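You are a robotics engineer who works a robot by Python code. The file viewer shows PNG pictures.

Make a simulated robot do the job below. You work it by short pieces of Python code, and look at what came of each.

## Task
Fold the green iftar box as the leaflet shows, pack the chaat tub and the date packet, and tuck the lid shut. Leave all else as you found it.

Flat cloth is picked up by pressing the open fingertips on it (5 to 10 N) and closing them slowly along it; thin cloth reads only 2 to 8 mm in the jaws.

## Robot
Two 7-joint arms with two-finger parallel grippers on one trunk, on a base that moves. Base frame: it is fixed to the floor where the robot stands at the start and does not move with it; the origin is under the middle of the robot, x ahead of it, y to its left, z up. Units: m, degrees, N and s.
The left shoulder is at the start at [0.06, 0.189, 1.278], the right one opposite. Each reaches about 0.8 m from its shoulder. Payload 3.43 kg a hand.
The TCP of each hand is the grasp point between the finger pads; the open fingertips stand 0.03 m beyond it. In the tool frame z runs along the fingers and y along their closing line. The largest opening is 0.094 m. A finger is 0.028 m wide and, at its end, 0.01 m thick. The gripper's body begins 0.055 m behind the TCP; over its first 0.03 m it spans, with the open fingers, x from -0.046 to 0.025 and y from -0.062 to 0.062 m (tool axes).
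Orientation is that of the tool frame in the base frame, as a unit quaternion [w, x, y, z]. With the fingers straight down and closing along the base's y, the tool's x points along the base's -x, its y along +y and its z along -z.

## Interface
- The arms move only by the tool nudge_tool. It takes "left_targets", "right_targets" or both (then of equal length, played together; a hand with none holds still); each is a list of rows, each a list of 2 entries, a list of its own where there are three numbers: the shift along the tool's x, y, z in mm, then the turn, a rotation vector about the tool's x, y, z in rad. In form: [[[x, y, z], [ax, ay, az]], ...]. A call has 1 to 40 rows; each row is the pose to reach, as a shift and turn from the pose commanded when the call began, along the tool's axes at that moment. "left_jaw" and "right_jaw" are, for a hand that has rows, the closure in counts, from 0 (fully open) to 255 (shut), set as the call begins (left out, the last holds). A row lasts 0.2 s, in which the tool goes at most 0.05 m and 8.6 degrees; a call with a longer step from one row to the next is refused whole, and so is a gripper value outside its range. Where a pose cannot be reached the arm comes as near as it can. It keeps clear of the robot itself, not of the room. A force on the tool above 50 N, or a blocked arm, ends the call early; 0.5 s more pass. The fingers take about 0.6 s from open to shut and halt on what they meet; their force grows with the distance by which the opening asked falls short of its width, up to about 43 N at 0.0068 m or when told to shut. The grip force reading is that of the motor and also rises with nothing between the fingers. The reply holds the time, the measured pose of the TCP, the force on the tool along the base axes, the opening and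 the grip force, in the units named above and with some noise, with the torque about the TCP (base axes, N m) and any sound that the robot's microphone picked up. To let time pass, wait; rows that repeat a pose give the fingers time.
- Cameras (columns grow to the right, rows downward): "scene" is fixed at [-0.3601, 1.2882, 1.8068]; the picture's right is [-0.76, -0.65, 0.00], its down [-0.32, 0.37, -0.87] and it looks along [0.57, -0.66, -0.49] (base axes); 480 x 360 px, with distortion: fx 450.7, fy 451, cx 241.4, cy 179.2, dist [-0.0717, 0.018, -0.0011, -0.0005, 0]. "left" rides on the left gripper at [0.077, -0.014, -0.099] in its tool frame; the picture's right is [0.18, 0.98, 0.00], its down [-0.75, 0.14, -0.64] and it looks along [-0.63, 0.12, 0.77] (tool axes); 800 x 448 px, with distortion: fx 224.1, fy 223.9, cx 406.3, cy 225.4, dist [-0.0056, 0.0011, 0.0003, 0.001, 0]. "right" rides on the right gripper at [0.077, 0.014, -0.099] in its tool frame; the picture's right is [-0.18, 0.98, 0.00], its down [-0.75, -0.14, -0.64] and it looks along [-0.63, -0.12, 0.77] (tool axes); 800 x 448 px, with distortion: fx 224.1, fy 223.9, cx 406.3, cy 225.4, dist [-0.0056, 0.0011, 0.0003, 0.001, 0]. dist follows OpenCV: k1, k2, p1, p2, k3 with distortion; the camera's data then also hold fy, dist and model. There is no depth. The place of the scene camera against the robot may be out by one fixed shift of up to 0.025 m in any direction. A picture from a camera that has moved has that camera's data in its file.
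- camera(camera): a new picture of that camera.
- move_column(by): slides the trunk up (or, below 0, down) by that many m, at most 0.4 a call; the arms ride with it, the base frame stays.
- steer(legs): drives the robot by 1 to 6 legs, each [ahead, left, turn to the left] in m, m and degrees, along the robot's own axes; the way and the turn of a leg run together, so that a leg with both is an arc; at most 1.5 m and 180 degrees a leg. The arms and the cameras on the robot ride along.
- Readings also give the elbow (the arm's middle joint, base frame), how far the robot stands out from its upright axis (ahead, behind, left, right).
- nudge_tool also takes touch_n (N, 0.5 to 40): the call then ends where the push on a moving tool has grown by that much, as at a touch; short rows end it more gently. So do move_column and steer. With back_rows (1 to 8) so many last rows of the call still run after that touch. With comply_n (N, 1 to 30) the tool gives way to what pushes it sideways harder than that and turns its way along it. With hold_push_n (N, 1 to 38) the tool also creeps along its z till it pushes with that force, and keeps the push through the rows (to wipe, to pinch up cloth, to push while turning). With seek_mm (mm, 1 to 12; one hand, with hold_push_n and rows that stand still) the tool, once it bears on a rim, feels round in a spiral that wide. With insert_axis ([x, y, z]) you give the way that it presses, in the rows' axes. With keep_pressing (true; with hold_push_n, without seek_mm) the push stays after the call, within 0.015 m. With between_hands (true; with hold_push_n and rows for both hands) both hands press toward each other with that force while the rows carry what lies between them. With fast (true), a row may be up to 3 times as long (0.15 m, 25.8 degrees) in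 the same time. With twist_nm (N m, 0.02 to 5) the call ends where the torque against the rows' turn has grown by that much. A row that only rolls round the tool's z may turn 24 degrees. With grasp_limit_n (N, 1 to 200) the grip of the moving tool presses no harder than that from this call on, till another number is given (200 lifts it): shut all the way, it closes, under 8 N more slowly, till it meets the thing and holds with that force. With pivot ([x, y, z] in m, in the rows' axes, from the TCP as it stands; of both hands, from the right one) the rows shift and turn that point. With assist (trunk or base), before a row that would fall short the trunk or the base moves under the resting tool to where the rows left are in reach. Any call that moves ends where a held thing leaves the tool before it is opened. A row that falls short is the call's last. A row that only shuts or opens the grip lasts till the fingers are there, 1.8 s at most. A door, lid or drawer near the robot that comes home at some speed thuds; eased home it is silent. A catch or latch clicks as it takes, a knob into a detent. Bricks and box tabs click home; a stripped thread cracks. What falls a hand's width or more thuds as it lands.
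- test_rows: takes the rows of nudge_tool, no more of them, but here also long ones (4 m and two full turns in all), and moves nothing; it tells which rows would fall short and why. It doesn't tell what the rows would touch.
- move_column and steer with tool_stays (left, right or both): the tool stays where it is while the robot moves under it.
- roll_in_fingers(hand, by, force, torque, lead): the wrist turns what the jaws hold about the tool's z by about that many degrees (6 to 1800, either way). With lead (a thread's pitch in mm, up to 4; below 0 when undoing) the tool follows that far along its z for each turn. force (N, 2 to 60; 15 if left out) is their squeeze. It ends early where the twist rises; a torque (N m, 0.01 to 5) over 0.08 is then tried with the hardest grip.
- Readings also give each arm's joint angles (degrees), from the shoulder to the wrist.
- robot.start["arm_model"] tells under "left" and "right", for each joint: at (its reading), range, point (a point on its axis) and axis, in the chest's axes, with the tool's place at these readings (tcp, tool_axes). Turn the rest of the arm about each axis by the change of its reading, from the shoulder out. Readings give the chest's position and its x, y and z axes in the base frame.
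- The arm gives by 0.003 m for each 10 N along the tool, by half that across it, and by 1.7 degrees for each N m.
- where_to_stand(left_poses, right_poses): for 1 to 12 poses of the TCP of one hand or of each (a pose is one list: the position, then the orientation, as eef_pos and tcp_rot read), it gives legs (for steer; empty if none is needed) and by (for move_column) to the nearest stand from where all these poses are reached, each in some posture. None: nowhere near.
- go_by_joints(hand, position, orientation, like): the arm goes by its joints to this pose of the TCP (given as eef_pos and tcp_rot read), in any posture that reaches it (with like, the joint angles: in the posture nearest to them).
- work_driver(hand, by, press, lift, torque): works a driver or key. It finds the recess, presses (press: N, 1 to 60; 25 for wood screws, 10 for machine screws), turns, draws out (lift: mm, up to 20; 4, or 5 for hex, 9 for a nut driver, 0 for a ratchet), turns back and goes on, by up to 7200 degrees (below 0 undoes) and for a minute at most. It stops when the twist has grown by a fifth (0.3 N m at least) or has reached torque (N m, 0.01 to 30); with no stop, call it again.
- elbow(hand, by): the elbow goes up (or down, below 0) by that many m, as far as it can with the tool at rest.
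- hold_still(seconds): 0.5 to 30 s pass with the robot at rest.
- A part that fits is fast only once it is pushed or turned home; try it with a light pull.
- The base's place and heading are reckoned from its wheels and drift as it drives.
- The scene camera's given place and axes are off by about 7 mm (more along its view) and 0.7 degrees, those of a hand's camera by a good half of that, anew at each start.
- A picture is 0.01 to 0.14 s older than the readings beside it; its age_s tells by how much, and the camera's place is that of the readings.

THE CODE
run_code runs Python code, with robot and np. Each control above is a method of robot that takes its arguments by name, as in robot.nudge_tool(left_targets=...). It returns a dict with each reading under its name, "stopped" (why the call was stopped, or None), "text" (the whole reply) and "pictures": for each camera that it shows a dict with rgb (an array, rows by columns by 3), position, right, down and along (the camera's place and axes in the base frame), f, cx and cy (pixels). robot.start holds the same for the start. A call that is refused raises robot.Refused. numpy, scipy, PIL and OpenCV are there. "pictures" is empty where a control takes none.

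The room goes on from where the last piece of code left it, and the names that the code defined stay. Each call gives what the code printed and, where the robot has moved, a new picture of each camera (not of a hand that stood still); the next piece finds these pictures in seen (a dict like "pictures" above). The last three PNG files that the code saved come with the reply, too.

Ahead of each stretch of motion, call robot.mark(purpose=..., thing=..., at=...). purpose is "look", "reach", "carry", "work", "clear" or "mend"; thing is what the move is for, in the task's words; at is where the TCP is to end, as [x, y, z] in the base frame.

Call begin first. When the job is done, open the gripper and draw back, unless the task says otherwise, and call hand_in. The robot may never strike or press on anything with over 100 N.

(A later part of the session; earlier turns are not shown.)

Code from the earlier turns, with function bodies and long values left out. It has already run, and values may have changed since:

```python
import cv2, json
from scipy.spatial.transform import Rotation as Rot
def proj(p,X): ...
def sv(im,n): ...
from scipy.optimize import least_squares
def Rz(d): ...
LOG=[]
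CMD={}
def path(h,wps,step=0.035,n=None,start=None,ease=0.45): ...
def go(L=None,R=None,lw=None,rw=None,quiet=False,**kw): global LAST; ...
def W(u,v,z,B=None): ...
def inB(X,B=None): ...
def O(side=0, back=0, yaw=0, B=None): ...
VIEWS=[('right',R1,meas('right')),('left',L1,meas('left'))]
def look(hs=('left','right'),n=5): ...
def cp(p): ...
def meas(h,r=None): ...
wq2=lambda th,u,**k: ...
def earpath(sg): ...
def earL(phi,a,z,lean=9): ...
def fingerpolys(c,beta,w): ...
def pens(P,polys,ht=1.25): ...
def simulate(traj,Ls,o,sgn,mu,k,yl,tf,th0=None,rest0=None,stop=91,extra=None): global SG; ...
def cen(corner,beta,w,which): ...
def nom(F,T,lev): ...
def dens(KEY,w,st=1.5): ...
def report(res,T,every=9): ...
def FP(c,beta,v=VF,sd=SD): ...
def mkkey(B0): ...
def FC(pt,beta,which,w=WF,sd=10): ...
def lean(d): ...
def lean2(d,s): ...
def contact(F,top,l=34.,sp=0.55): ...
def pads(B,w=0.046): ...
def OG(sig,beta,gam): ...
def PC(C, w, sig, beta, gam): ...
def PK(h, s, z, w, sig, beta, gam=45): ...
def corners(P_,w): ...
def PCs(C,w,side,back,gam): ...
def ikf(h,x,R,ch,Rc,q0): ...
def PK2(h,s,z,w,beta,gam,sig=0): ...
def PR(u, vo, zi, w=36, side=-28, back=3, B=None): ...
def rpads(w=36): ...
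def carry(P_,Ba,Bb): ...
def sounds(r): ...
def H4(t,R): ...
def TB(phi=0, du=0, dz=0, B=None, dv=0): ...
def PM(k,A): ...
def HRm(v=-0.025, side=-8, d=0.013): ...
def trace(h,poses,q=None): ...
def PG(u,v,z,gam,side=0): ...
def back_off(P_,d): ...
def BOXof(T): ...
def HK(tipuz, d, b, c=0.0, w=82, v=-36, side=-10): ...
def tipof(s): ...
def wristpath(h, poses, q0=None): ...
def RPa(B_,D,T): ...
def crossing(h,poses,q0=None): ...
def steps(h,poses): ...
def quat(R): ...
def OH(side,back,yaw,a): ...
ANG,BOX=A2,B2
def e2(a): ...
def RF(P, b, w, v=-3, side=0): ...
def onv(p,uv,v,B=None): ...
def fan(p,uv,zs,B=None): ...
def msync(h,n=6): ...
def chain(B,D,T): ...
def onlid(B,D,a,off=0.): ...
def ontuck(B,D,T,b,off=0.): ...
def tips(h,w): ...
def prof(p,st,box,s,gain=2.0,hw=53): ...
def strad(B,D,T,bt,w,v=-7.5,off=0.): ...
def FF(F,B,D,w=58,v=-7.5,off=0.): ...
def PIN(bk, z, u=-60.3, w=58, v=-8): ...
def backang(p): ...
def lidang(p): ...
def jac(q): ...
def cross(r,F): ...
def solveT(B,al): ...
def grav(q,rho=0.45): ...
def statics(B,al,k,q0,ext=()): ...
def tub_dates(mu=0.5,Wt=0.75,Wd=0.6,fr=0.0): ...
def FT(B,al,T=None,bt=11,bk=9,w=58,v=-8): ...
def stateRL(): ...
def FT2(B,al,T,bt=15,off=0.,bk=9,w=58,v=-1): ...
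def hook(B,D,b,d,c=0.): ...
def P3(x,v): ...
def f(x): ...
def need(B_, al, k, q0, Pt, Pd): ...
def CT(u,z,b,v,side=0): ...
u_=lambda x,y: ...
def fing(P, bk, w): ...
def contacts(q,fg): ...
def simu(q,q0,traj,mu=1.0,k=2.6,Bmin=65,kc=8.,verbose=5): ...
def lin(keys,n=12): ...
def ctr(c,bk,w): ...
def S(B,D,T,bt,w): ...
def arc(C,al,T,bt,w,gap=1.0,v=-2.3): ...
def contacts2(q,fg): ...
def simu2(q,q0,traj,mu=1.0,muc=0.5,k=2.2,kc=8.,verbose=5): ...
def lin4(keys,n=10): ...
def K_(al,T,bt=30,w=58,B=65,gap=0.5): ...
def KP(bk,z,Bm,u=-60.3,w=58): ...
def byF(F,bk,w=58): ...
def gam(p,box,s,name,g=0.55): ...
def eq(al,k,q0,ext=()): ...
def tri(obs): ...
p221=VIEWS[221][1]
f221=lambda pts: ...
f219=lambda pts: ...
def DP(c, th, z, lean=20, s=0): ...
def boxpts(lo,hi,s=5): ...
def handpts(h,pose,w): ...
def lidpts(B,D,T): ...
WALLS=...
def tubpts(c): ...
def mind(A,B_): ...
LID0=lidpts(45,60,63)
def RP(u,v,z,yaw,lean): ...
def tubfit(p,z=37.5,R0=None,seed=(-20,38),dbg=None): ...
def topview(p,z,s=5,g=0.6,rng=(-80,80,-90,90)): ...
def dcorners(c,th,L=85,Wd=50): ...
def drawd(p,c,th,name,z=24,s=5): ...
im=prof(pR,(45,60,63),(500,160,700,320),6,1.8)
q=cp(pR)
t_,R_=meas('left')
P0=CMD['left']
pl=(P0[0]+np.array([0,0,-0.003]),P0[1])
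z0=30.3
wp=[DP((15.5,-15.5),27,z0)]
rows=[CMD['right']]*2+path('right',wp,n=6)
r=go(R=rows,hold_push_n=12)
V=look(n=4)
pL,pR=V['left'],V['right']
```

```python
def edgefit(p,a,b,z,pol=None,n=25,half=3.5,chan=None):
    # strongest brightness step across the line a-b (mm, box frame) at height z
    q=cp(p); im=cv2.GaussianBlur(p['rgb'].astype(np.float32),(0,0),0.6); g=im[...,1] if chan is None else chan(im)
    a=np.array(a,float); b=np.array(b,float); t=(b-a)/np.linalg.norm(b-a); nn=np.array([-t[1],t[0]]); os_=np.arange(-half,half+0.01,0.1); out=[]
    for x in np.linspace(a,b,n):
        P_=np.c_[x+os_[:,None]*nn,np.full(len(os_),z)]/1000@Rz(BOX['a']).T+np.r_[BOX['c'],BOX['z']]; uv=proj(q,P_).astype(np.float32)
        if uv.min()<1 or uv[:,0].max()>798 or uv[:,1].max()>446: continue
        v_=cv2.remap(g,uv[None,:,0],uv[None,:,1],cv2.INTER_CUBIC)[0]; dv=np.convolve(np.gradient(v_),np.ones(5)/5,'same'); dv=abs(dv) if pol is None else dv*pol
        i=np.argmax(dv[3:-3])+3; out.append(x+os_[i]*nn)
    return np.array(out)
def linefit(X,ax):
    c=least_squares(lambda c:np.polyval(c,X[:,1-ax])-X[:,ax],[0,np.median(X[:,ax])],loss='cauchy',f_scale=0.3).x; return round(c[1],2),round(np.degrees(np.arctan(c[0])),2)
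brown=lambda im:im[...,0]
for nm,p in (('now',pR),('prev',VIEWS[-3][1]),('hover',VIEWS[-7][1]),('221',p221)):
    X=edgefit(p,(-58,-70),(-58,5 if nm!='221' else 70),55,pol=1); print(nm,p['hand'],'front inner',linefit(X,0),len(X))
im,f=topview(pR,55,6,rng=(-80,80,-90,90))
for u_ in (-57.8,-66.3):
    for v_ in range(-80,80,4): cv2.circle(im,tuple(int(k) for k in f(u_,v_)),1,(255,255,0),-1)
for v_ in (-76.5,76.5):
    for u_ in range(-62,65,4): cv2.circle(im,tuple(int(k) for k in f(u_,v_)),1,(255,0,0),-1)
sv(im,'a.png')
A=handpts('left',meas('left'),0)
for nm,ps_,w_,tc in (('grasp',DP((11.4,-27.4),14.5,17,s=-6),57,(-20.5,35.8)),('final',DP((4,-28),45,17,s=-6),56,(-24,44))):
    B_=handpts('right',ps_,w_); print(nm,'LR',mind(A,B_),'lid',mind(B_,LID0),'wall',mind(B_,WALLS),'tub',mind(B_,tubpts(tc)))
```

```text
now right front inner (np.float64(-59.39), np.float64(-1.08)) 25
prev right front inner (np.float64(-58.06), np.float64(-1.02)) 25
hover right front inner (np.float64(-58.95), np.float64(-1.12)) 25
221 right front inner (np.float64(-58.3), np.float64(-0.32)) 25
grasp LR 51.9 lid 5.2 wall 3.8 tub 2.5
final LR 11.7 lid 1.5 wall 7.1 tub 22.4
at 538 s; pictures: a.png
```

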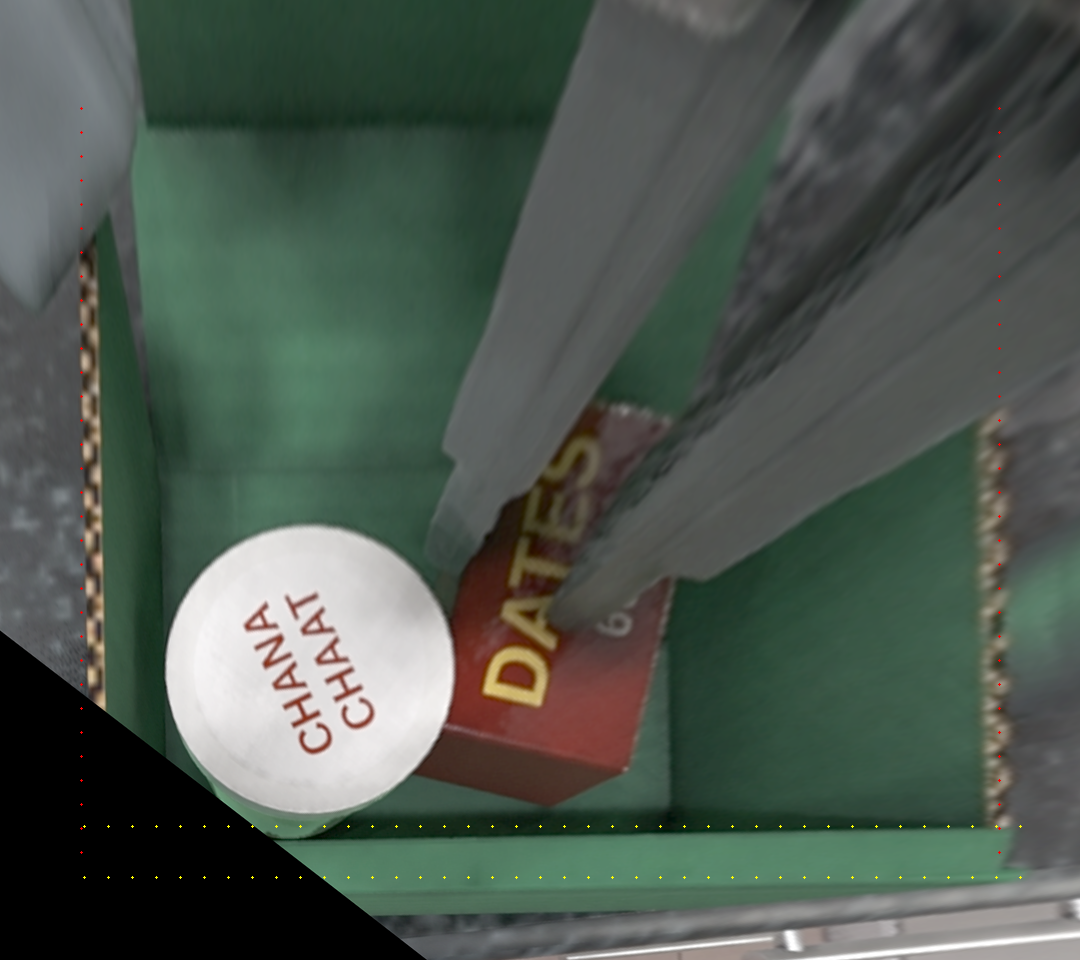

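```python
msync('right')
pg=DP((11.4,-27.4),14.5,17.5,s=-6); ph=DP((11.4,-27.4),14.5,37,s=-3)
P0=CMD['right']
robot.mark(purpose='mend',thing='date packet (grip it)',at=pg[0].round(4).tolist())
r=go(R=path('right',[(P0[0]+np.array([0,0,0.006]),P0[1]),ph],n=4),quiet=True); print(r['stopped'],tips('right',0.02))
msync('right',3)
r=go(R=[ph]+path('right',[pg],n=4,start=ph),rw=0.058,touch_n=5); print(tips('right',0.058))
if not r['stopped']:
    r=go(R=[CMD['right']],rw=0.0,grasp_limit_n=15); print(r['left_force'],tips('right',r['right_gripper_width']))
BOX_526=dict(BOX); BOX['c']=W(-0.001,-0.0003,0)[:2]; BOX['a']=BOX['a']+1.05
V=look(n=4); pL,pR=V['left'],V['right']
drawd(pR,(11.9,-27.3),15.5,'a.png',z=26); print(tubfit(pR,38.5),tips('right',r['right_gripper_width']))
```

```text
None [array([ 13. , -36.8,  35.5]), array([ 17.9, -17.4,  35.6])]
t 541.5 stopped: None
right [0.4798, -0.2737, 0.9059] F [-0.3, -1.3, 1.2] T [0.03, -0.03, -0.02] w 0.0579 g 0.1 q [-32.6, 47.2, 42.6, 81.3, -104.4, 16.1, 155.0]
  err mm [-0.4 -0.7 -2.2] deg [ 0.1 -0.1  0.1]
  >> right joints allow a turn about the tool's z of: [80.0, -350.0]
[array([  9.7, -57.6,  15.2]), array([24.2, -1.5, 15.4])]
t 542.6 stopped: None
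right [0.4794, -0.2735, 0.9062] F [-1.0, 1.3, 1.3] T [-0.04, -0.02, -0.01] w 0.0494 g 12.9 q [-32.7, 46.8, 43.4, 81.0, -104.7, 16.3, 155.5]
  err mm [-0.3 -0.6 -0.3] deg [ 0.1 -0.4  0.2]
  >> right joints allow a turn about the tool's z of: [80.0, -350.0]
[-0.3, -0.1, 3.2] [array([ 11. , -53.4,  17.2]), array([23.2, -5.5, 17.4])]
(array([-17.4,  36.3,  30.2]), 0.99) [array([ 11.1, -53.3,  17.2]), array([24.1, -5.7, 17.4])]
at 543 s; pictures: scene, right, a.png
```

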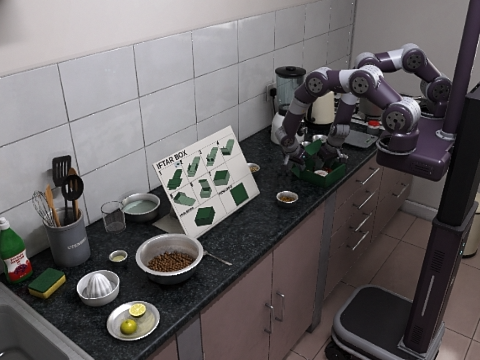

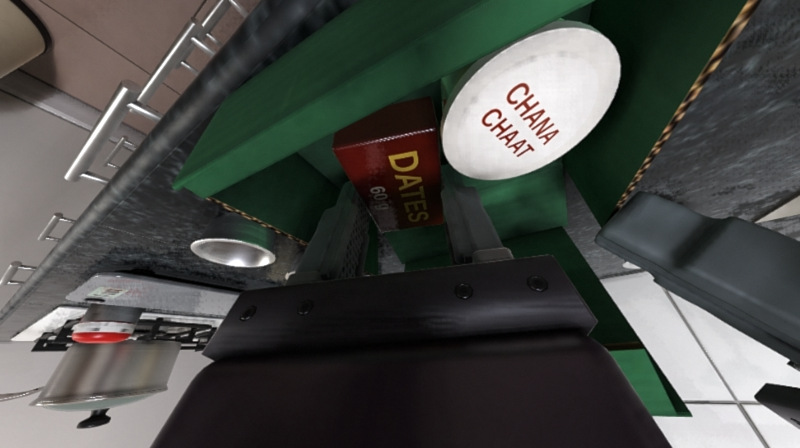

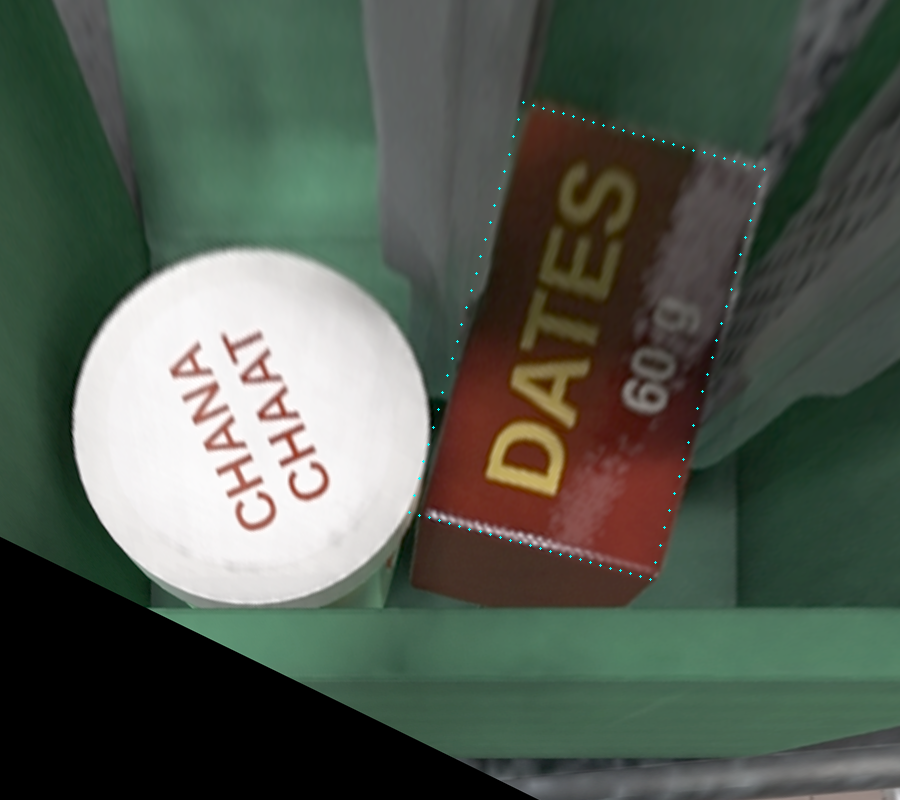

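```python
msync('right'); t0=np.mean(tips('right',0.0494),0); print(t0)
def KP_(K,th,z):
    d=np.array([-np.cos(np.radians(th)),np.sin(np.radians(th))]); n=np.array([d[1],-d[0]]); c=np.array(K)-42.5*d-25*n
    return DP(c,th,z,s=-5.4),dcorners(c,th).round(1)
wp=[]
for K__,th in (((-17,6.6),20),((-12,8.8),26),((-8.8,12.6),31),((-7.3,16.4),36),((-8.2,18.6),40)):
    p_,cs=KP_(K__,th,18.6); wp.append(p_); print(th,cs.tolist())
rows=path('right',wp,n=11); rows+=[rows[-1]]*2; print(steps('right',rows))
robot.mark(purpose='mend',thing='date packet (set it snug beside the chaat tub)',at=wp[-1][0].round(4).tolist())
r=go(R=rows,touch_n=5); print(r.get('left_mean force'),r.get('right_mean force'),tips('right',0.0494))
V=look(n=6); pL,pR=V['left'],V['right']
drawd(pR,cs.mean(0),40,'a.png',z=26); print(tubfit(pR,38.5,seed=(-22,44)),tubfit(pR,38.5,30,seed=(-22,44)))
print(linefit(edgefit(pR,(-58,-70),(-58,20),54,pol=1),0), inB(cp(pR)['position'])*1000)
sv(topview(pR,54,5)[0],'b.png')
```

```text
[ 17.6 -29.5  17.3]
20 [[62.9, -22.5], [45.8, -69.5], [-34.1, -40.4], [-17.0, 6.6]]
26 [[64.4, -28.5], [42.5, -73.4], [-33.9, -36.1], [-12.0, 8.8]]
31 [[64.1, -31.2], [38.3, -74.0], [-34.6, -30.3], [-8.8, 12.6]]
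36 [[61.5, -33.6], [32.1, -74.0], [-36.7, -24.1], [-7.3, 16.4]]
40 [[56.9, -36.0], [24.8, -74.3], [-40.3, -19.7], [-8.2, 18.6]]
(np.float64(0.002), np.float64(2.7))
t 545.3 stopped: None
right [0.4762, -0.2698, 0.9074] F [0.4, -1.7, -1.6] T [-0.05, -0.01, 0.04] w 0.0494 g 11.9 q [-35.2, 56.8, 25.9, 86.6, -70.9, 20.8, 148.4]
  err mm [ 0.2  1.3 -1.5] deg [-0.2  0.3 -0.3]
  >> right joints allow a turn about the tool's z of: [60.0, -330.0]
[0.07, 1.66, 3.78] [0.07, -1.44, -0.77] [array([ -3.6, -49. ,  17.3]), array([ 28.4, -11.3,  17. ])]
(array([-18.8,  46. ,  30. ]), 0.57) (array([-18.8,  46.1]), 0.56)
(np.float64(-59.93), np.float64(1.19)) [-63.4617434   55.21870644 112.23210449]
at 545 s; pictures: scene, right, a.png, b.png
```

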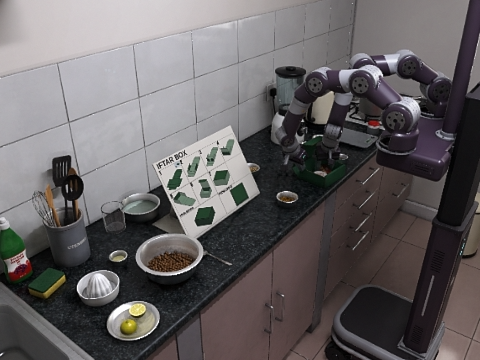

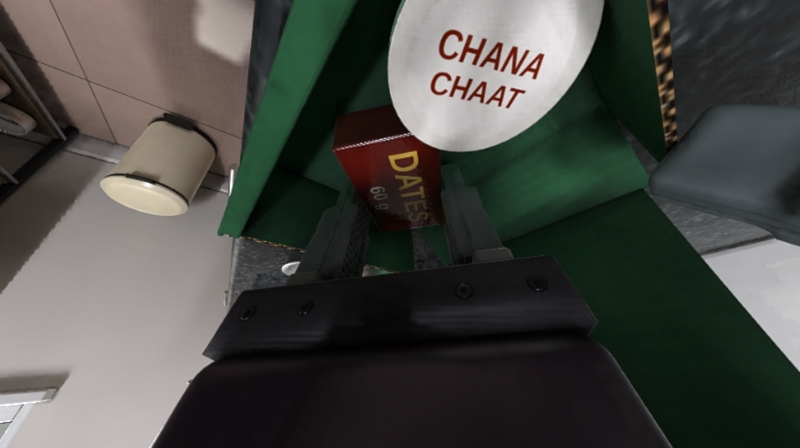

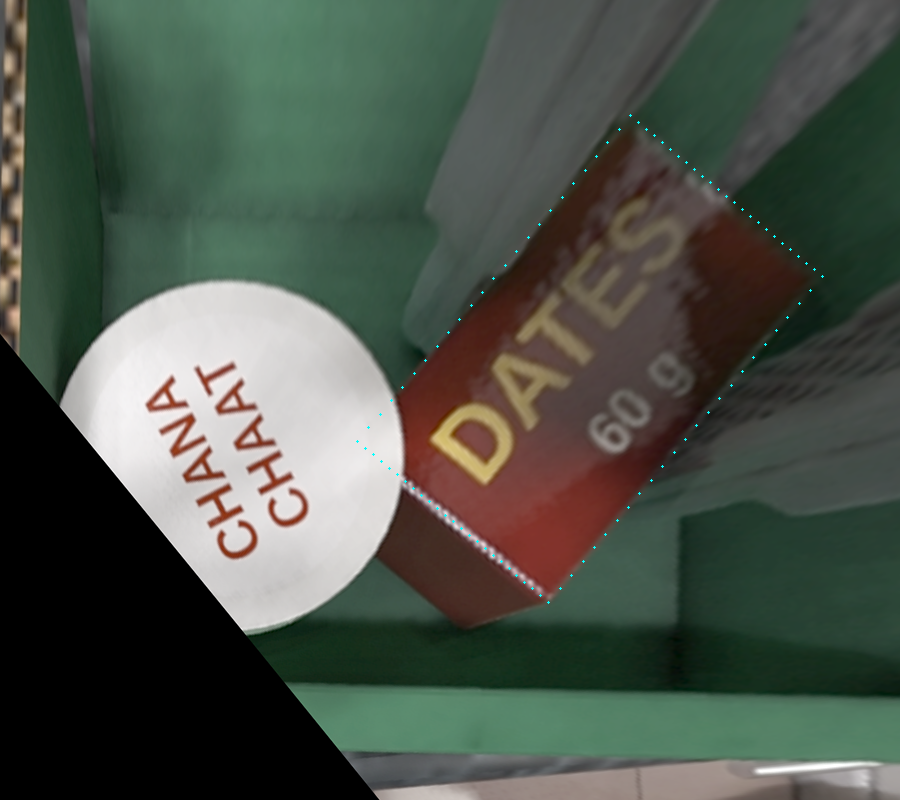

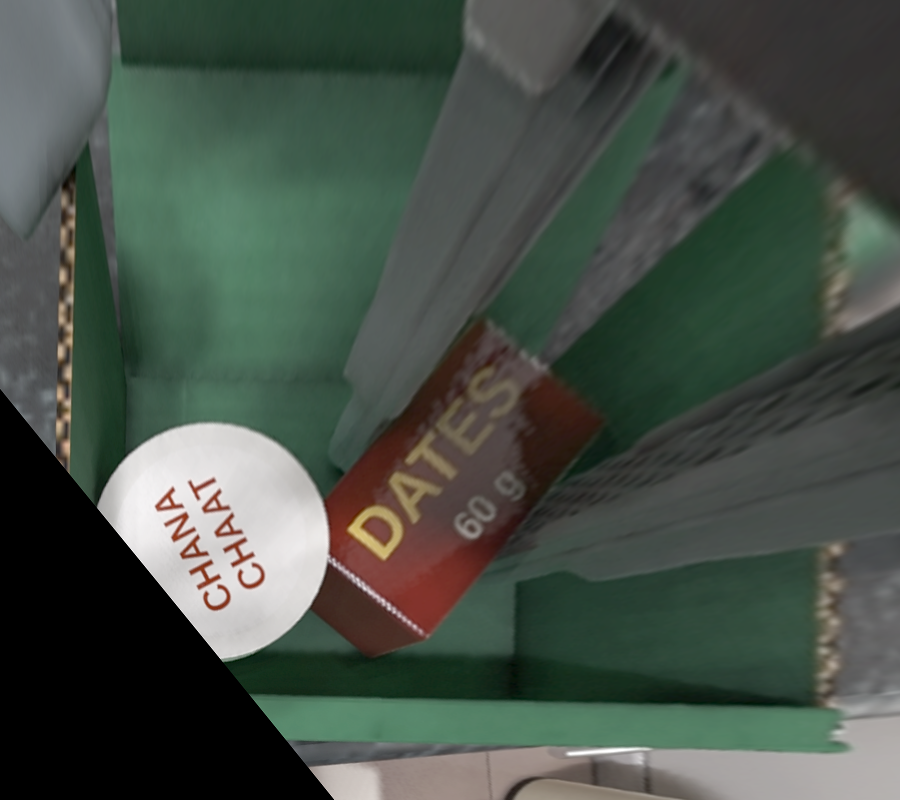

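```python
def Know():
    t,R_=meas('right'); c=inB(t+0.03*R_[:,2])*1000; y=Rz(BOX['a']).T@R_[:,1]; th=np.degrees(np.arctan2(y[0],y[1]))
    d=np.array([-np.cos(np.radians(th)),np.sin(np.radians(th))]); return dcorners(c[:2]+5.4*d,th).round(1),round(th,1),round(c[2],1)
def state(p):
    f=linefit(edgefit(p,(-58.5,-70),(-58.5,18),54,pol=1),0); tb,ok=tubfit(p,38.5,30,seed=(-22,44))
    lw=linefit(edgefit(p,(-8,75.5),(40,75.5),54,pol=1,chan=brown,half=4),1); rw_=linefit(edgefit(p,(-58,-75),(-32,-75),54,pol=-1,chan=brown,half=4),1)
    print('front',f,'tub',tb,ok,'gap',round(tb[0]-30-(f[0]+np.tan(np.radians(f[1]))*tb[1]),1),'left inner',lw,'right inner',rw_)
state(pR); msync('right'); print(Know())
wp=[KP_(K__,th,17.8)[0] for K__,th in (((-4,20.2),41),((-0.8,21.8),42),((-2.3,23.0),42),((-7.6,21.7),42),((-12.6,20.3),42))]
rows=path('right',wp,n=10,ease=0.2); rows+=[rows[-1]]*2; print(steps('right',rows))
robot.mark(purpose='mend',thing='chaat tub (nudge it up to the front)',at=wp[-1][0].round(4).tolist())
r=go(R=rows,touch_n=7); print(r.get('left_mean force'),r.get('right_mean force'),Know())
V=look(n=6); pL,pR=V['left'],V['right']; state(pR)
cs,th,_=Know(); drawd(pR,cs.mean(0),th,'a.png',z=26)
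```

```text
front (np.float64(-59.88), np.float64(1.38)) tub [-18.8  46.1] 0.56 gap 10.0 left inner (np.float64(75.87), np.float64(-1.31)) right inner (np.float64(-73.94), np.float64(-0.48))
(array([[ 56.9, -35.1],
       [ 24.5, -73.2],
       [-40.3, -18.2],
       [ -8. ,  19.9]]), np.float64(40.3), np.float64(17.1))
(np.float64(0.002), np.float64(0.4))
t 547.9 stopped: None
right [0.4712, -0.2705, 0.9093] F [-0.3, -0.9, -0.5] T [0.02, -0.02, -0.01] w 0.0494 g 12.1 q [-35.8, 55.7, 27.2, 86.7, -70.7, 21.0, 150.6]
  err mm [ 0.6 -1.8  0.8] deg [-0.   0.1  0. ]
  >> right joints allow a turn about the tool's z of: [60.0, -330.0]
[0.16, 0.6, 3.91] [-0.33, -0.16, -1.01] (array([[ 51.2, -38.3],
       [ 17.8, -75.5],
       [-45.4, -18.7],
       [-12. ,  18.5]]), np.float64(42.0), np.float64(18.6))
front (np.float64(-59.65), np.float64(1.46)) tub [-25.6  44. ] 0.5 gap 2.9 left inner (np.float64(73.82), np.float64(-1.44)) right inner (np.float64(-77.64), np.float64(-2.46))
at 548 s; pictures: scene, right, a.png
```

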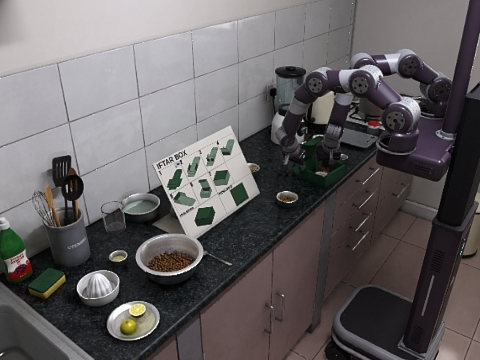

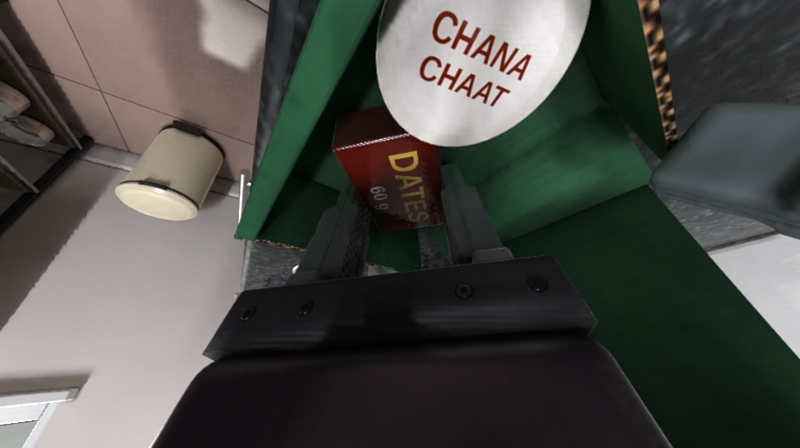

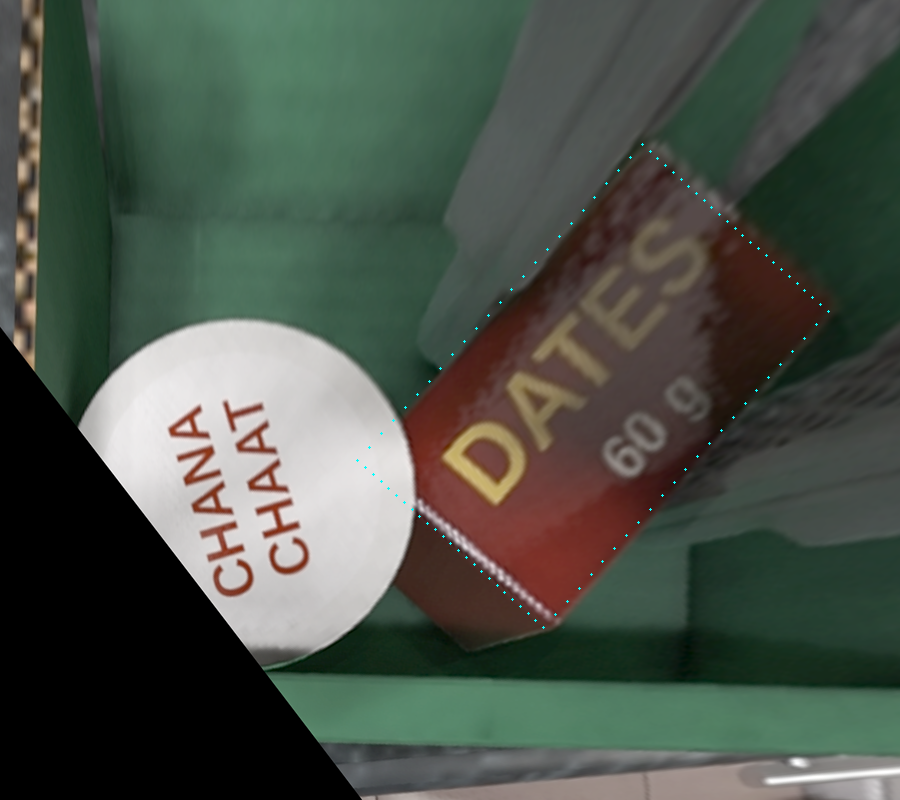

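```python
for i in range(len(VIEWS)-10,len(VIEWS)):
    h,p,m=VIEWS[i]; print(i,h,(inB(m[0]+0.03*m[1][:,2])*1000).round(1),np.degrees(Rot.from_matrix(O(35,0,-90).T@m[1]).as_rotvec()).round(2) if h=='left' else '')
a,b=VIEWS[-4][1]['rgb'].astype(np.float32).mean(2),VIEWS[-2][1]['rgb'].astype(np.float32).mean(2)
for nm,bx in (('counter',(450,10,700,120)),('counter2',(220,0,420,80)),('tray front',(215,80,300,180)),('tray back',(420,110,510,200)),('wall tiles',(620,260,790,400))):
    A_=a[bx[1]:bx[3],bx[0]:bx[2]]; B_=b[bx[1]:bx[3],bx[0]:bx[2]]; print(nm,np.round(cv2.phaseCorrelate(A_,B_,cv2.createHanningWindow(A_.shape[::-1],cv2.CV_32F))[0],2))
p=VIEWS[240][1]; im=p['rgb'].astype(float)
for col in (60,120,180,240,300):
    seg=im[150:300,col]; m=np.where((seg[:,0]>seg[:,1]*1.0)&(seg[:,0]>seg[:,2]*1.25)&(seg[:,0]<130))[0]+150
    m=m[m>m.max()-14]; X=onv(p,[(col,m.min()-0.5),(col,m.max()+0.5)],72.5); print(col,m.min(),m.max(),round(abs((X[1]-X[0])@e2(61.6)),2))
print([ (l['clock'],l['chest position'] if 'chest position' in l else None) for l in LOG[-5:]])
gam(pR,(300,0,700,200),3.2,'a.png',0.6)
```

```text
246 left [50.  74.6 53.7] [ 0.45 -0.14  0.76]
247 right [  5.5 -26.6  30.2] 
248 left [50.2 76.1 52.9] [0.42 0.03 0.73]
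249 right [ 16.4 -15.8  29.8] 
250 left [50.5 76.3 52.8] [ 0.46 -0.03  0.74]
251 right [ 17.6 -29.5  17.3] 
252 left [50.7 76.2 52.6] [ 0.56 -0.05  0.74]
253 right [ 12.4 -30.2  17.1] 
254 left [50.6 76.  52.6] [ 0.56 -0.09  0.73]
255 right [  6.9 -32.1  18.6] 
counter [ 0.13 -0.01]
counter2 [-0.02 -0.18]
tray front [-0.34 -0.24]
tray back [0.06 0.  ]
wall tiles [-0.21 -0.18]
60 264 271 2.14
120 244 253 2.72
180 270 272 0.85
240 261 268 2.17
300 240 246 1.95
[(539.8, [0.0554, -0.2616, 1.2925]), (541.5, [0.057, -0.2614, 1.2878]), (542.6, [0.0571, -0.2613, 1.2879]), (545.3, [0.0578, -0.2613, 1.2883]), (547.9, [0.0577, -0.2612, 1.2883])]
at 548 s; pictures: a.png
```

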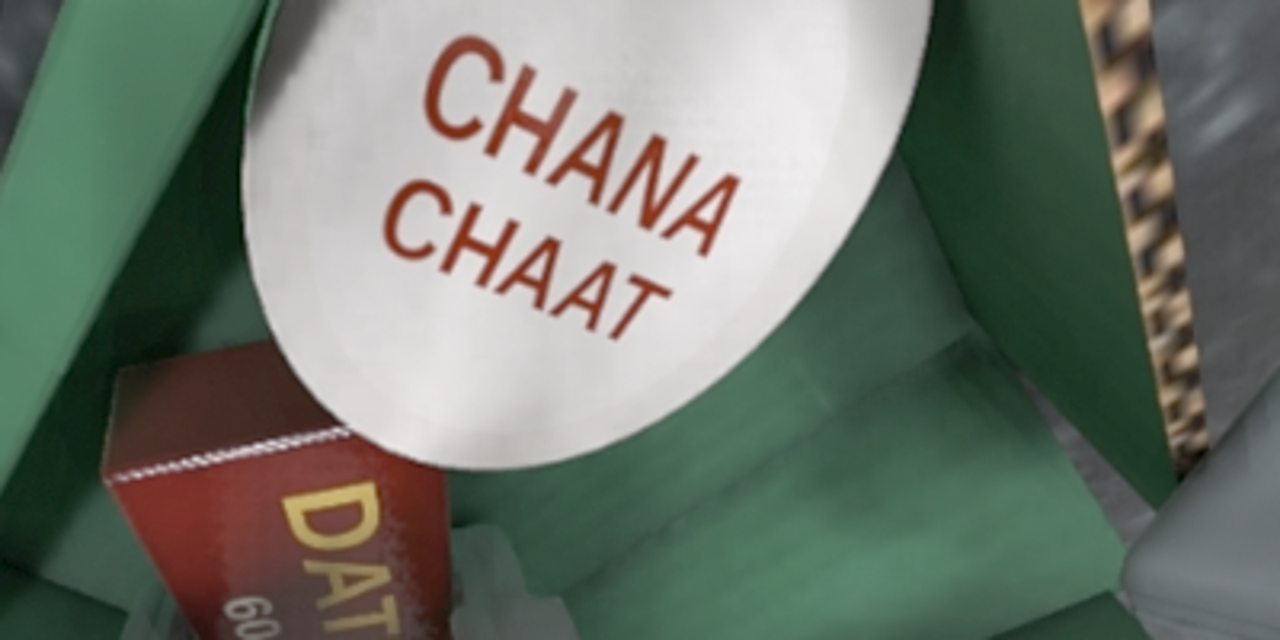

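```python
BOX_545=dict(BOX); BOX['c']=W(-0.0021,0.00065,0)[:2]; BOX['a']=BOX['a']-1.35
def Kcmd():
    t,R_=CMD['right']; c=inB(t+0.03*R_[:,2])*1000; y=Rz(BOX['a']).T@R_[:,1]; th=np.degrees(np.arctan2(y[0],y[1]))
    d=np.array([-np.cos(np.radians(th)),np.sin(np.radians(th))]); return dcorners(c[:2]+5.4*d,th).round(1).tolist(),round(th,1),round(c[2],1)
def state(p):
    f=linefit(edgefit(p,(-57.8,-70),(-57.8,18),54,pol=1),0); tb,ok=tubfit(p,38.5,30,seed=(-22,44))
    XL=edgefit(p,(-12,75),(35,75),54,pol=1,chan=brown,half=4); XR=edgefit(p,(-56,-75.5),(-40,-75.5),54,pol=-1,chan=brown,half=4.5)
    lw=np.median(XL[:,1]) if len(XL) else np.nan; rw_=np.median(XR[:,1]) if len(XR) else np.nan; K=Know()[0][3]
    print('front',f,'tub',tb,ok,'gap',round(tb[0]-30-(f[0]+np.tan(np.radians(f[1]))*tb[1]),2),'walls',round(lw,2),round(rw_,2),'tub-left',round(lw-tb[1],2),'K-tub',round(np.linalg.norm(K-tb),2),'phi',round(np.degrees(np.arctan2(K[0]-tb[0],tb[1]-K[1])),1),'z',Know()[2])
print(Kcmd()); state(pR)
wp=[KP_(K__,th,17.6)[0] for K__,th in (((-14.5,17.2),38.5),((-18.5,15.6),35.5),((-21.8,15.2),34.6),((-21.8,17.1),35.5))]
rows=path('right',wp,n=7,ease=0.3); rows+=[rows[-1]]*3; print(steps('right',rows))
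robot.mark(purpose='mend',thing='date packet (set it snug beside the chaat tub)',at=wp[-1][0].round(4).tolist())
r=go(R=rows,touch_n=7); print(r.get('left_mean force'),r.get('right_mean force'),Know())
V=look(n=6); pL,pR=V['left'],V['right']; state(pR)
cs,th,_=Know(); drawd(pR,cs.mean(0),th,'a.png',z=26.5)
```

```text
([[53.5, -36.0], [21.0, -73.9], [-43.5, -18.5], [-11.0, 19.4]], np.float64(40.7), np.float64(17.8))
front (np.float64(-57.51), np.float64(0.11)) tub [-24.6  42.8] 0.5 gap 2.83 walls 73.2 -77.5 tub-left 30.4 K-tub 28.97 phi 29.6 z 18.6
(np.float64(0.003), np.float64(1.1))
t 550.1 stopped: None
right [0.4637, -0.2716, 0.9105] F [0.8, -0.3, -0.8] T [0.01, 0.0, -0.03] w 0.0494 g 12.0 q [-35.9, 52.4, 32.6, 86.2, -79.0, 19.4, 153.9]
  err mm [ 0.5 -1.5  1.8] deg [0.3 0.1 0.4]
  >> right joints allow a turn about the tool's z of: [60.0, -340.0]
[0.39, 0.68, 3.63] [0.01, 0.07, -0.6] (array([[ 47.9, -33.2],
       [ 19.2, -74.1],
       [-50.4, -25.2],
       [-21.6,  15.7]]), np.float64(35.1), np.float64(19.3))
front (np.float64(-57.32), np.float64(0.15)) tub [-24.1  43.7] 0.62 gap 3.11 walls 74.7 -78.7 tub-left 31.0 K-tub 28.11 phi 5.1 z 19.3
at 550 s; pictures: scene, right, a.png
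```

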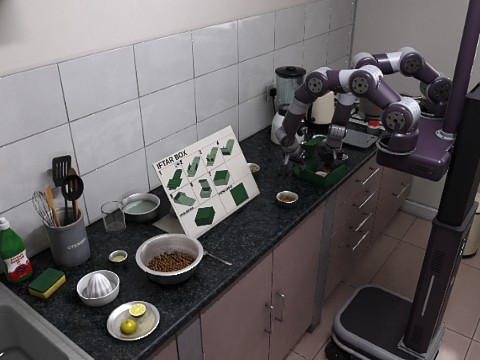

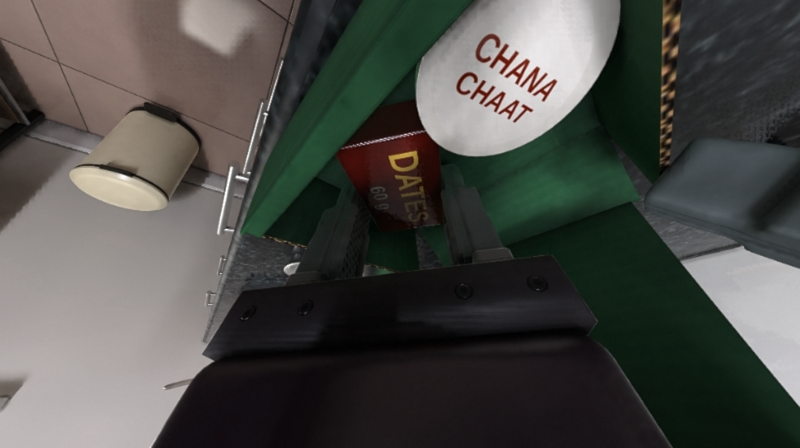

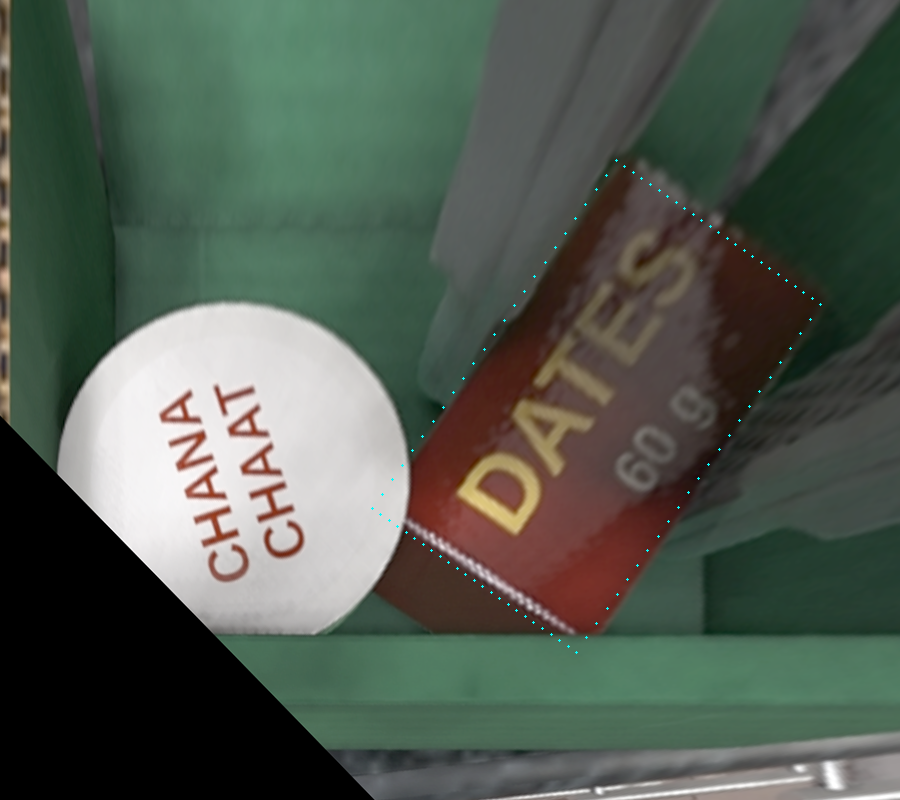

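```python
wp=[KP_((-21.6,17.5),39.0,17.4)[0]]
rows=path('right',wp,n=5,ease=0.3); rows+=[rows[-1]]*4
robot.mark(purpose='mend',thing='date packet (set it snug beside the chaat tub)',at=wp[-1][0].round(4).tolist())
r=go(R=rows,touch_n=7); print(r.get('left_mean force'),r.get('right_mean force'),Know())
V=look(n=6); pL,pR=V['left'],V['right']; state(pR)
cs,th,_=Know(); drawd(pR,cs.mean(0),th,'a.png',z=27.5); gam(pR,(230,90,470,280),5,'b.png',0.45)
```

```text
t 552.1 stopped: None
right [0.4607, -0.2728, 0.9092] F [-0.3, 0.2, -0.2] T [0.01, -0.03, 0.01] w 0.0494 g 11.7 q [-36.3, 53.5, 30.8, 86.7, -74.4, 20.2, 153.2]
  err mm [ 0.8 -0.7  0. ] deg [0.  0.3 0.2]
  >> right joints allow a turn about the tool's z of: [60.0, -340.0]
[0.39, 0.67, 3.52] [0.09, 0.06, -0.61] (array([[ 45.2, -36.4],
       [ 13.9, -75.4],
       [-52.4, -22.1],
       [-21. ,  16.8]]), np.float64(38.8), np.float64(17.4))
front (np.float64(-57.74), np.float64(0.66)) tub [-25.4  45.2] 0.53 gap 1.82 walls 74.7 -73.9 tub-left 29.5 K-tub 28.74 phi 8.8 z 17.4
at 552 s; pictures: scene, right, a.png, b.png
```

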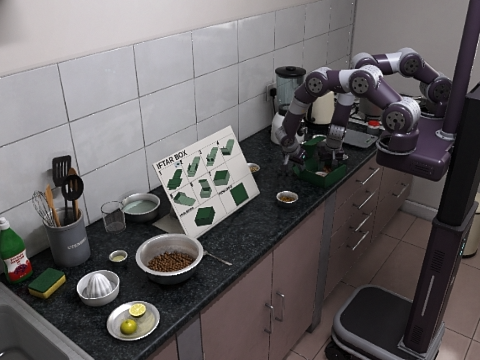

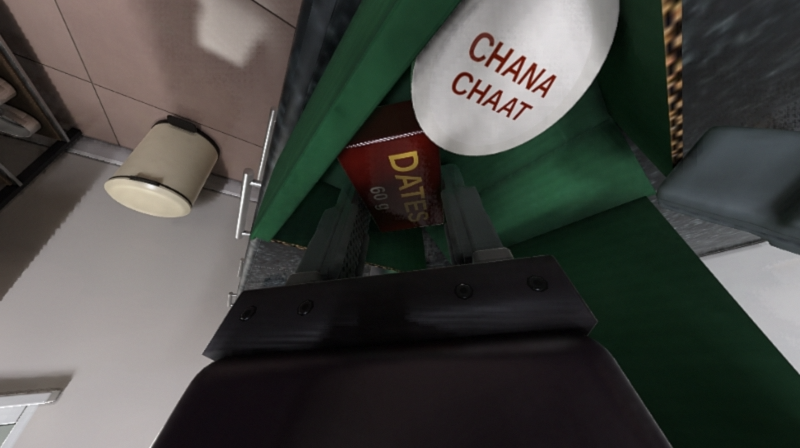

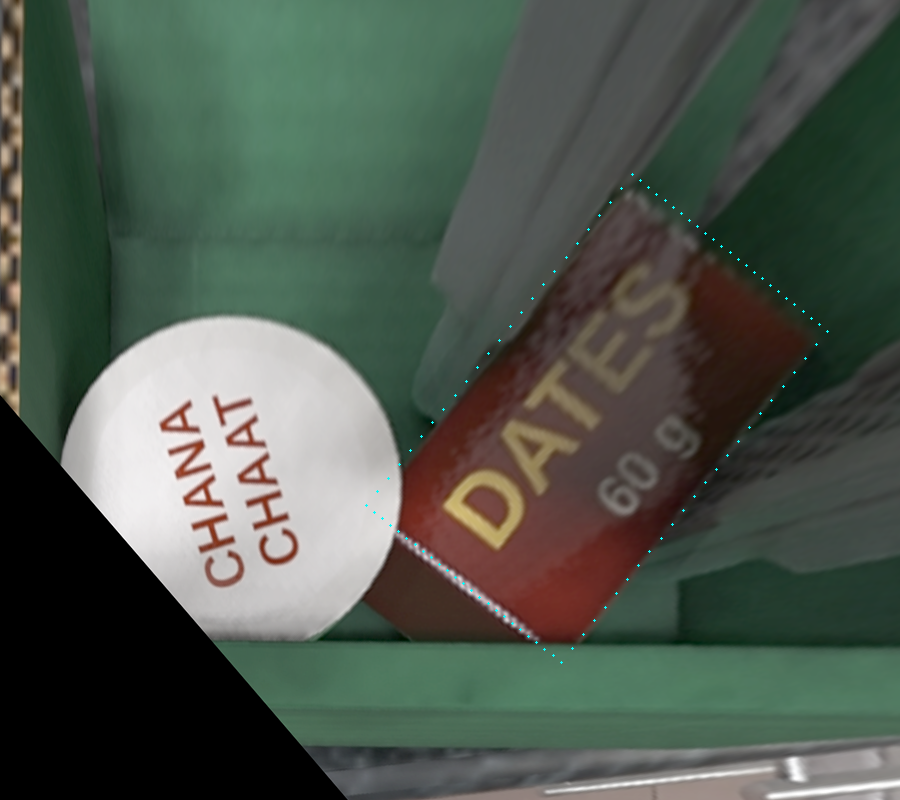

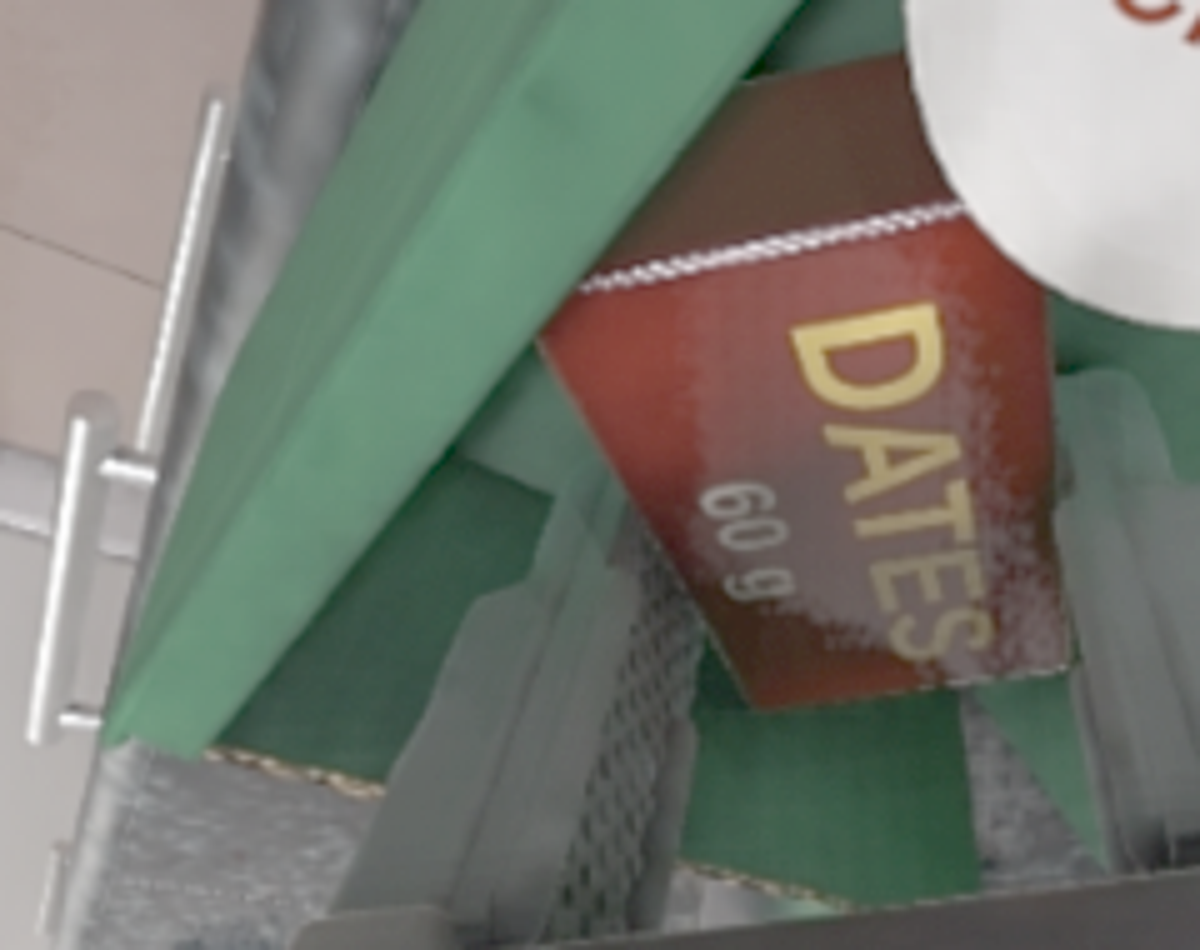

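```python
def state2(i,verbose=True):
    h,p,m=VIEWS[i]; dz=0.
    for it in range(3):
        f=linefit(edgefit(p,(-57.8,-70),(-57.8,15),54+dz,pol=1),0)
        XL=edgefit(p,(-12,75),(35,75),54+dz,pol=1,chan=brown,half=4); XR=edgefit(p,(-56,-75.5),(-42,-75.5),54+dz,pol=-1,chan=brown,half=4.5)
        Rm=np.array([[np.cos(np.radians(f[1])),-np.sin(np.radians(f[1]))],[np.sin(np.radians(f[1])),np.cos(np.radians(f[1]))]])
        lw=np.median((XL@Rm.T)[:,1]); rw_=np.median((XR@Rm.T)[:,1]); H=inB(cp(p)['position'])[2]*1000-54-dz
        dz+=H*(1-150.4/(lw-rw_))
    tb,ok=tubfit(p,38.5+dz,None,seed=(-22,44)); tb30,_=tubfit(p,38.5+dz,30,seed=(-22,44))
    off=np.array([f[0]+57.8,(lw+rw_)/2]); t,R_=m; c=inB(t+0.03*R_[:,2])*1000; y=Rz(BOX['a']).T@R_[:,1]; th=np.degrees(np.arctan2(y[0],y[1]))
    d=np.array([-np.cos(np.radians(th)),np.sin(np.radians(th))]); cs=dcorners(c[:2]+5.4*d,th)@Rm.T-off; T_=tb30@Rm.T-off
    print(i,'dz',round(dz,1),'z',round(c[2]-dz,1),'th',round(th-f[1],1),'tub',T_.round(1),'R',tb[2],'gap',round(T_[0]+27.8,1),'K',cs[3].round(1),'c2',cs[1].round(1),'c3',cs[2].round(1),'K-tub',round(np.linalg.norm(cs[3]-T_),1),'phi',round(np.degrees(np.arctan2(cs[3][0]-T_[0],T_[1]-cs[3][1])),1))
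for i in range(253,len(VIEWS),2): state2(i)
```

```text
253 dz 0.1 z 17.0 th 39.0 tub [-17.8  45.1] R 29.9 gap 10.0 K [-6.3 19.1] c2 [ 28.3 -73.2] c3 [-37.8 -19.7] K-tub 28.4 phi 23.8
255 dz 0.1 z 18.5 th 40.5 tub [-25.   44.9] R 29.8 gap 2.8 K [-10.6  19.6] c2 [ 21.6 -73.6] c3 [-43.1 -18.4] K-tub 29.0 phi 29.6
257 dz 1.2 z 18.1 th 35.0 tub [-25.6  44.9] R 29.7 gap 2.2 K [-21.6  16.7] c2 [ 19.4 -73. ] c3 [-50.3 -24.3] K-tub 28.5 phi 8.0
259 dz -0.4 z 17.8 th 38.1 tub [-25.6  44.8] R 29.8 gap 2.2 K [-21.4  16.7] c2 [ 14.6 -75.1] c3 [-52.3 -22.6] K-tub 28.4 phi 8.5
at 552 s; pictures: none, as the robot has not moved
```

```python
def turn_about(P,deg,shift=(0,0,0)):
    t,R_=CMD['right']; c=W(P[0]/1000,P[1]/1000,0.02); Q=Rz(-deg); return (c+Q@(t-c)+Rz(BOX['a'])@np.array(shift)/1000,Q@R_)
cs=Kcmd()[0]; print(Kcmd())
pe=turn_about(cs[1],1.9,(0.2,0,0))
rows=path('right',[pe],n=4,ease=0.3); rows+=[rows[-1]]*4
robot.mark(purpose='mend',thing='date packet (set it snug beside the chaat tub)',at=pe[0].round(4).tolist())
r=go(R=rows,touch_n=7); print(r.get('left_mean force'),r.get('right_mean force'))
V=look(n=6); pL,pR=V['left'],V['right']; state2(len(VIEWS)-1)
```

```text
([[44.5, -36.0], [13.0, -74.8], [-53.1, -21.4], [-21.6, 17.5]], np.float64(39.0), np.float64(17.4))
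t 553.9 stopped: None
right [0.4613, -0.2712, 0.9084] F [-0.9, -1.8, -1.2] T [-0.06, 0.01, 0.02] w 0.0494 g 12.0 q [-36.4, 54.3, 29.6, 86.6, -72.0, 20.7, 152.6]
  err mm [ 0.1 -0.7  0.6] deg [0.1 0.2 0.4]
  >> right joints allow a turn about the tool's z of: [60.0, -330.0]
[0.45, 1.17, 3.46] [0.12, -1.18, -1.08]
261 dz 0.3 z 17.7 th 39.4 tub [-24.3  44.8] R 29.8 gap 3.5 K [-18.   17.3] c2 [ 16.  -75.3] c3 [-49.7 -21.3] K-tub 28.2 phi 13.1
at 554 s; pictures: scene
```

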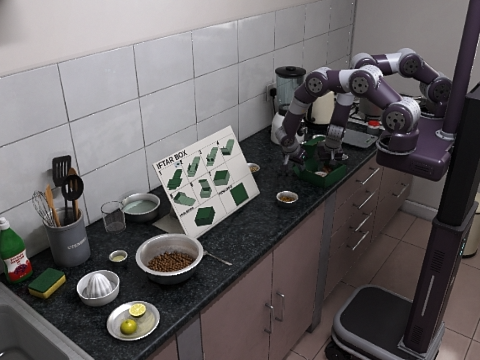

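```python
cs=Kcmd()[0]; print(Kcmd())
pe=turn_about(cs[3],2.2)
rows=path('right',[pe],n=4,ease=0.3); rows+=[rows[-1]]*4
robot.mark(purpose='mend',thing='date packet (set it snug beside the chaat tub)',at=pe[0].round(4).tolist())
r=go(R=rows,touch_n=7); print(r.get('left_mean force'),r.get('right_mean force'))
V=look(n=6); pL,pR=V['left'],V['right']; state2(len(VIEWS)-1)
c_=robot.camera(camera='right'); print([k for k in c_.keys()])
```

```text
([[45.9, -37.1], [13.2, -74.8], [-51.1, -19.2], [-18.3, 18.6]], np.float64(40.9), np.float64(17.4))
t 555.7 stopped: None
right [0.4604, -0.2719, 0.9099] F [-0.1, 1.8, -1.4] T [-0.02, -0.03, 0.06] w 0.0494 g 11.8 q [-36.5, 54.2, 29.7, 86.6, -70.6, 21.0, 153.8]
  err mm [-0. -1.  1.] deg [ 0.2 -0.1  0.1]
  >> right joints allow a turn about the tool's z of: [50.0, -330.0]
[0.24, -0.03, 3.68] [0.62, 1.05, -0.49]
263 dz 0.3 z 18.0 th 41.6 tub [-24.2  45. ] R 29.8 gap 3.6 K [-17.   17.5] c2 [ 13.3 -76.3] c3 [-50.2 -19.8] K-tub 28.4 phi 14.6
['stopped', 'text', 'taken', 'pictures']
at 556 s; pictures: scene
```

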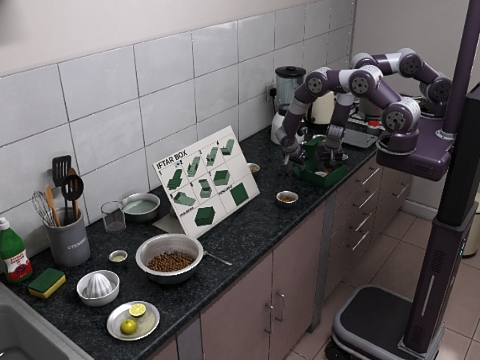

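```python
print(Kcmd())
wp=[KP_(K__,th,17.0)[0] for K__,th in (((-18.5,17.3),39.5),((-21.7,16.8),38.6),((-21.7,18.2),39.8),((-21.6,18.4),42.2))]
rows=path('right',wp,n=8,ease=0.2); rows+=[rows[-1]]*4; print(steps('right',rows))
robot.mark(purpose='mend',thing='date packet (set it snug beside the chaat tub)',at=wp[-1][0].round(4).tolist())
r=go(R=rows,touch_n=7); print(r.get('left_mean force'),r.get('right_mean force'))
V=look(n=6); pL,pR=V['left'],V['right']; state2(len(VIEWS)-1)
```

```text
([[43.7, -39.5], [9.6, -76.0], [-52.5, -17.9], [-18.3, 18.6]], np.float64(43.1), np.float64(17.4))
(np.float64(0.002), np.float64(1.1))
t 558.3 stopped: None
right [0.4589, -0.2711, 0.9094] F [-0.2, 0.7, -1.1] T [-0.05, 0.01, -0.01] w 0.0494 g 12.1 q [-36.8, 53.9, 30.2, 86.6, -70.7, 21.1, 153.1]
  err mm [ 0.5 -0.7  2.5] deg [-0.1  0.3  0.2]
  >> right joints allow a turn about the tool's z of: [60.0, -340.0]
[0.12, 0.34, 3.42] [0.2, -0.19, -0.93]
265 dz 1.8 z 17.7 th 40.4 tub [-24.8  45.2] R 29.6 gap 3.0 K [-20.4  16.9] c2 [ 11.9 -76.3] c3 [-52.8 -21.2] K-tub 28.6 phi 8.9
at 558 s; pictures: scene
```

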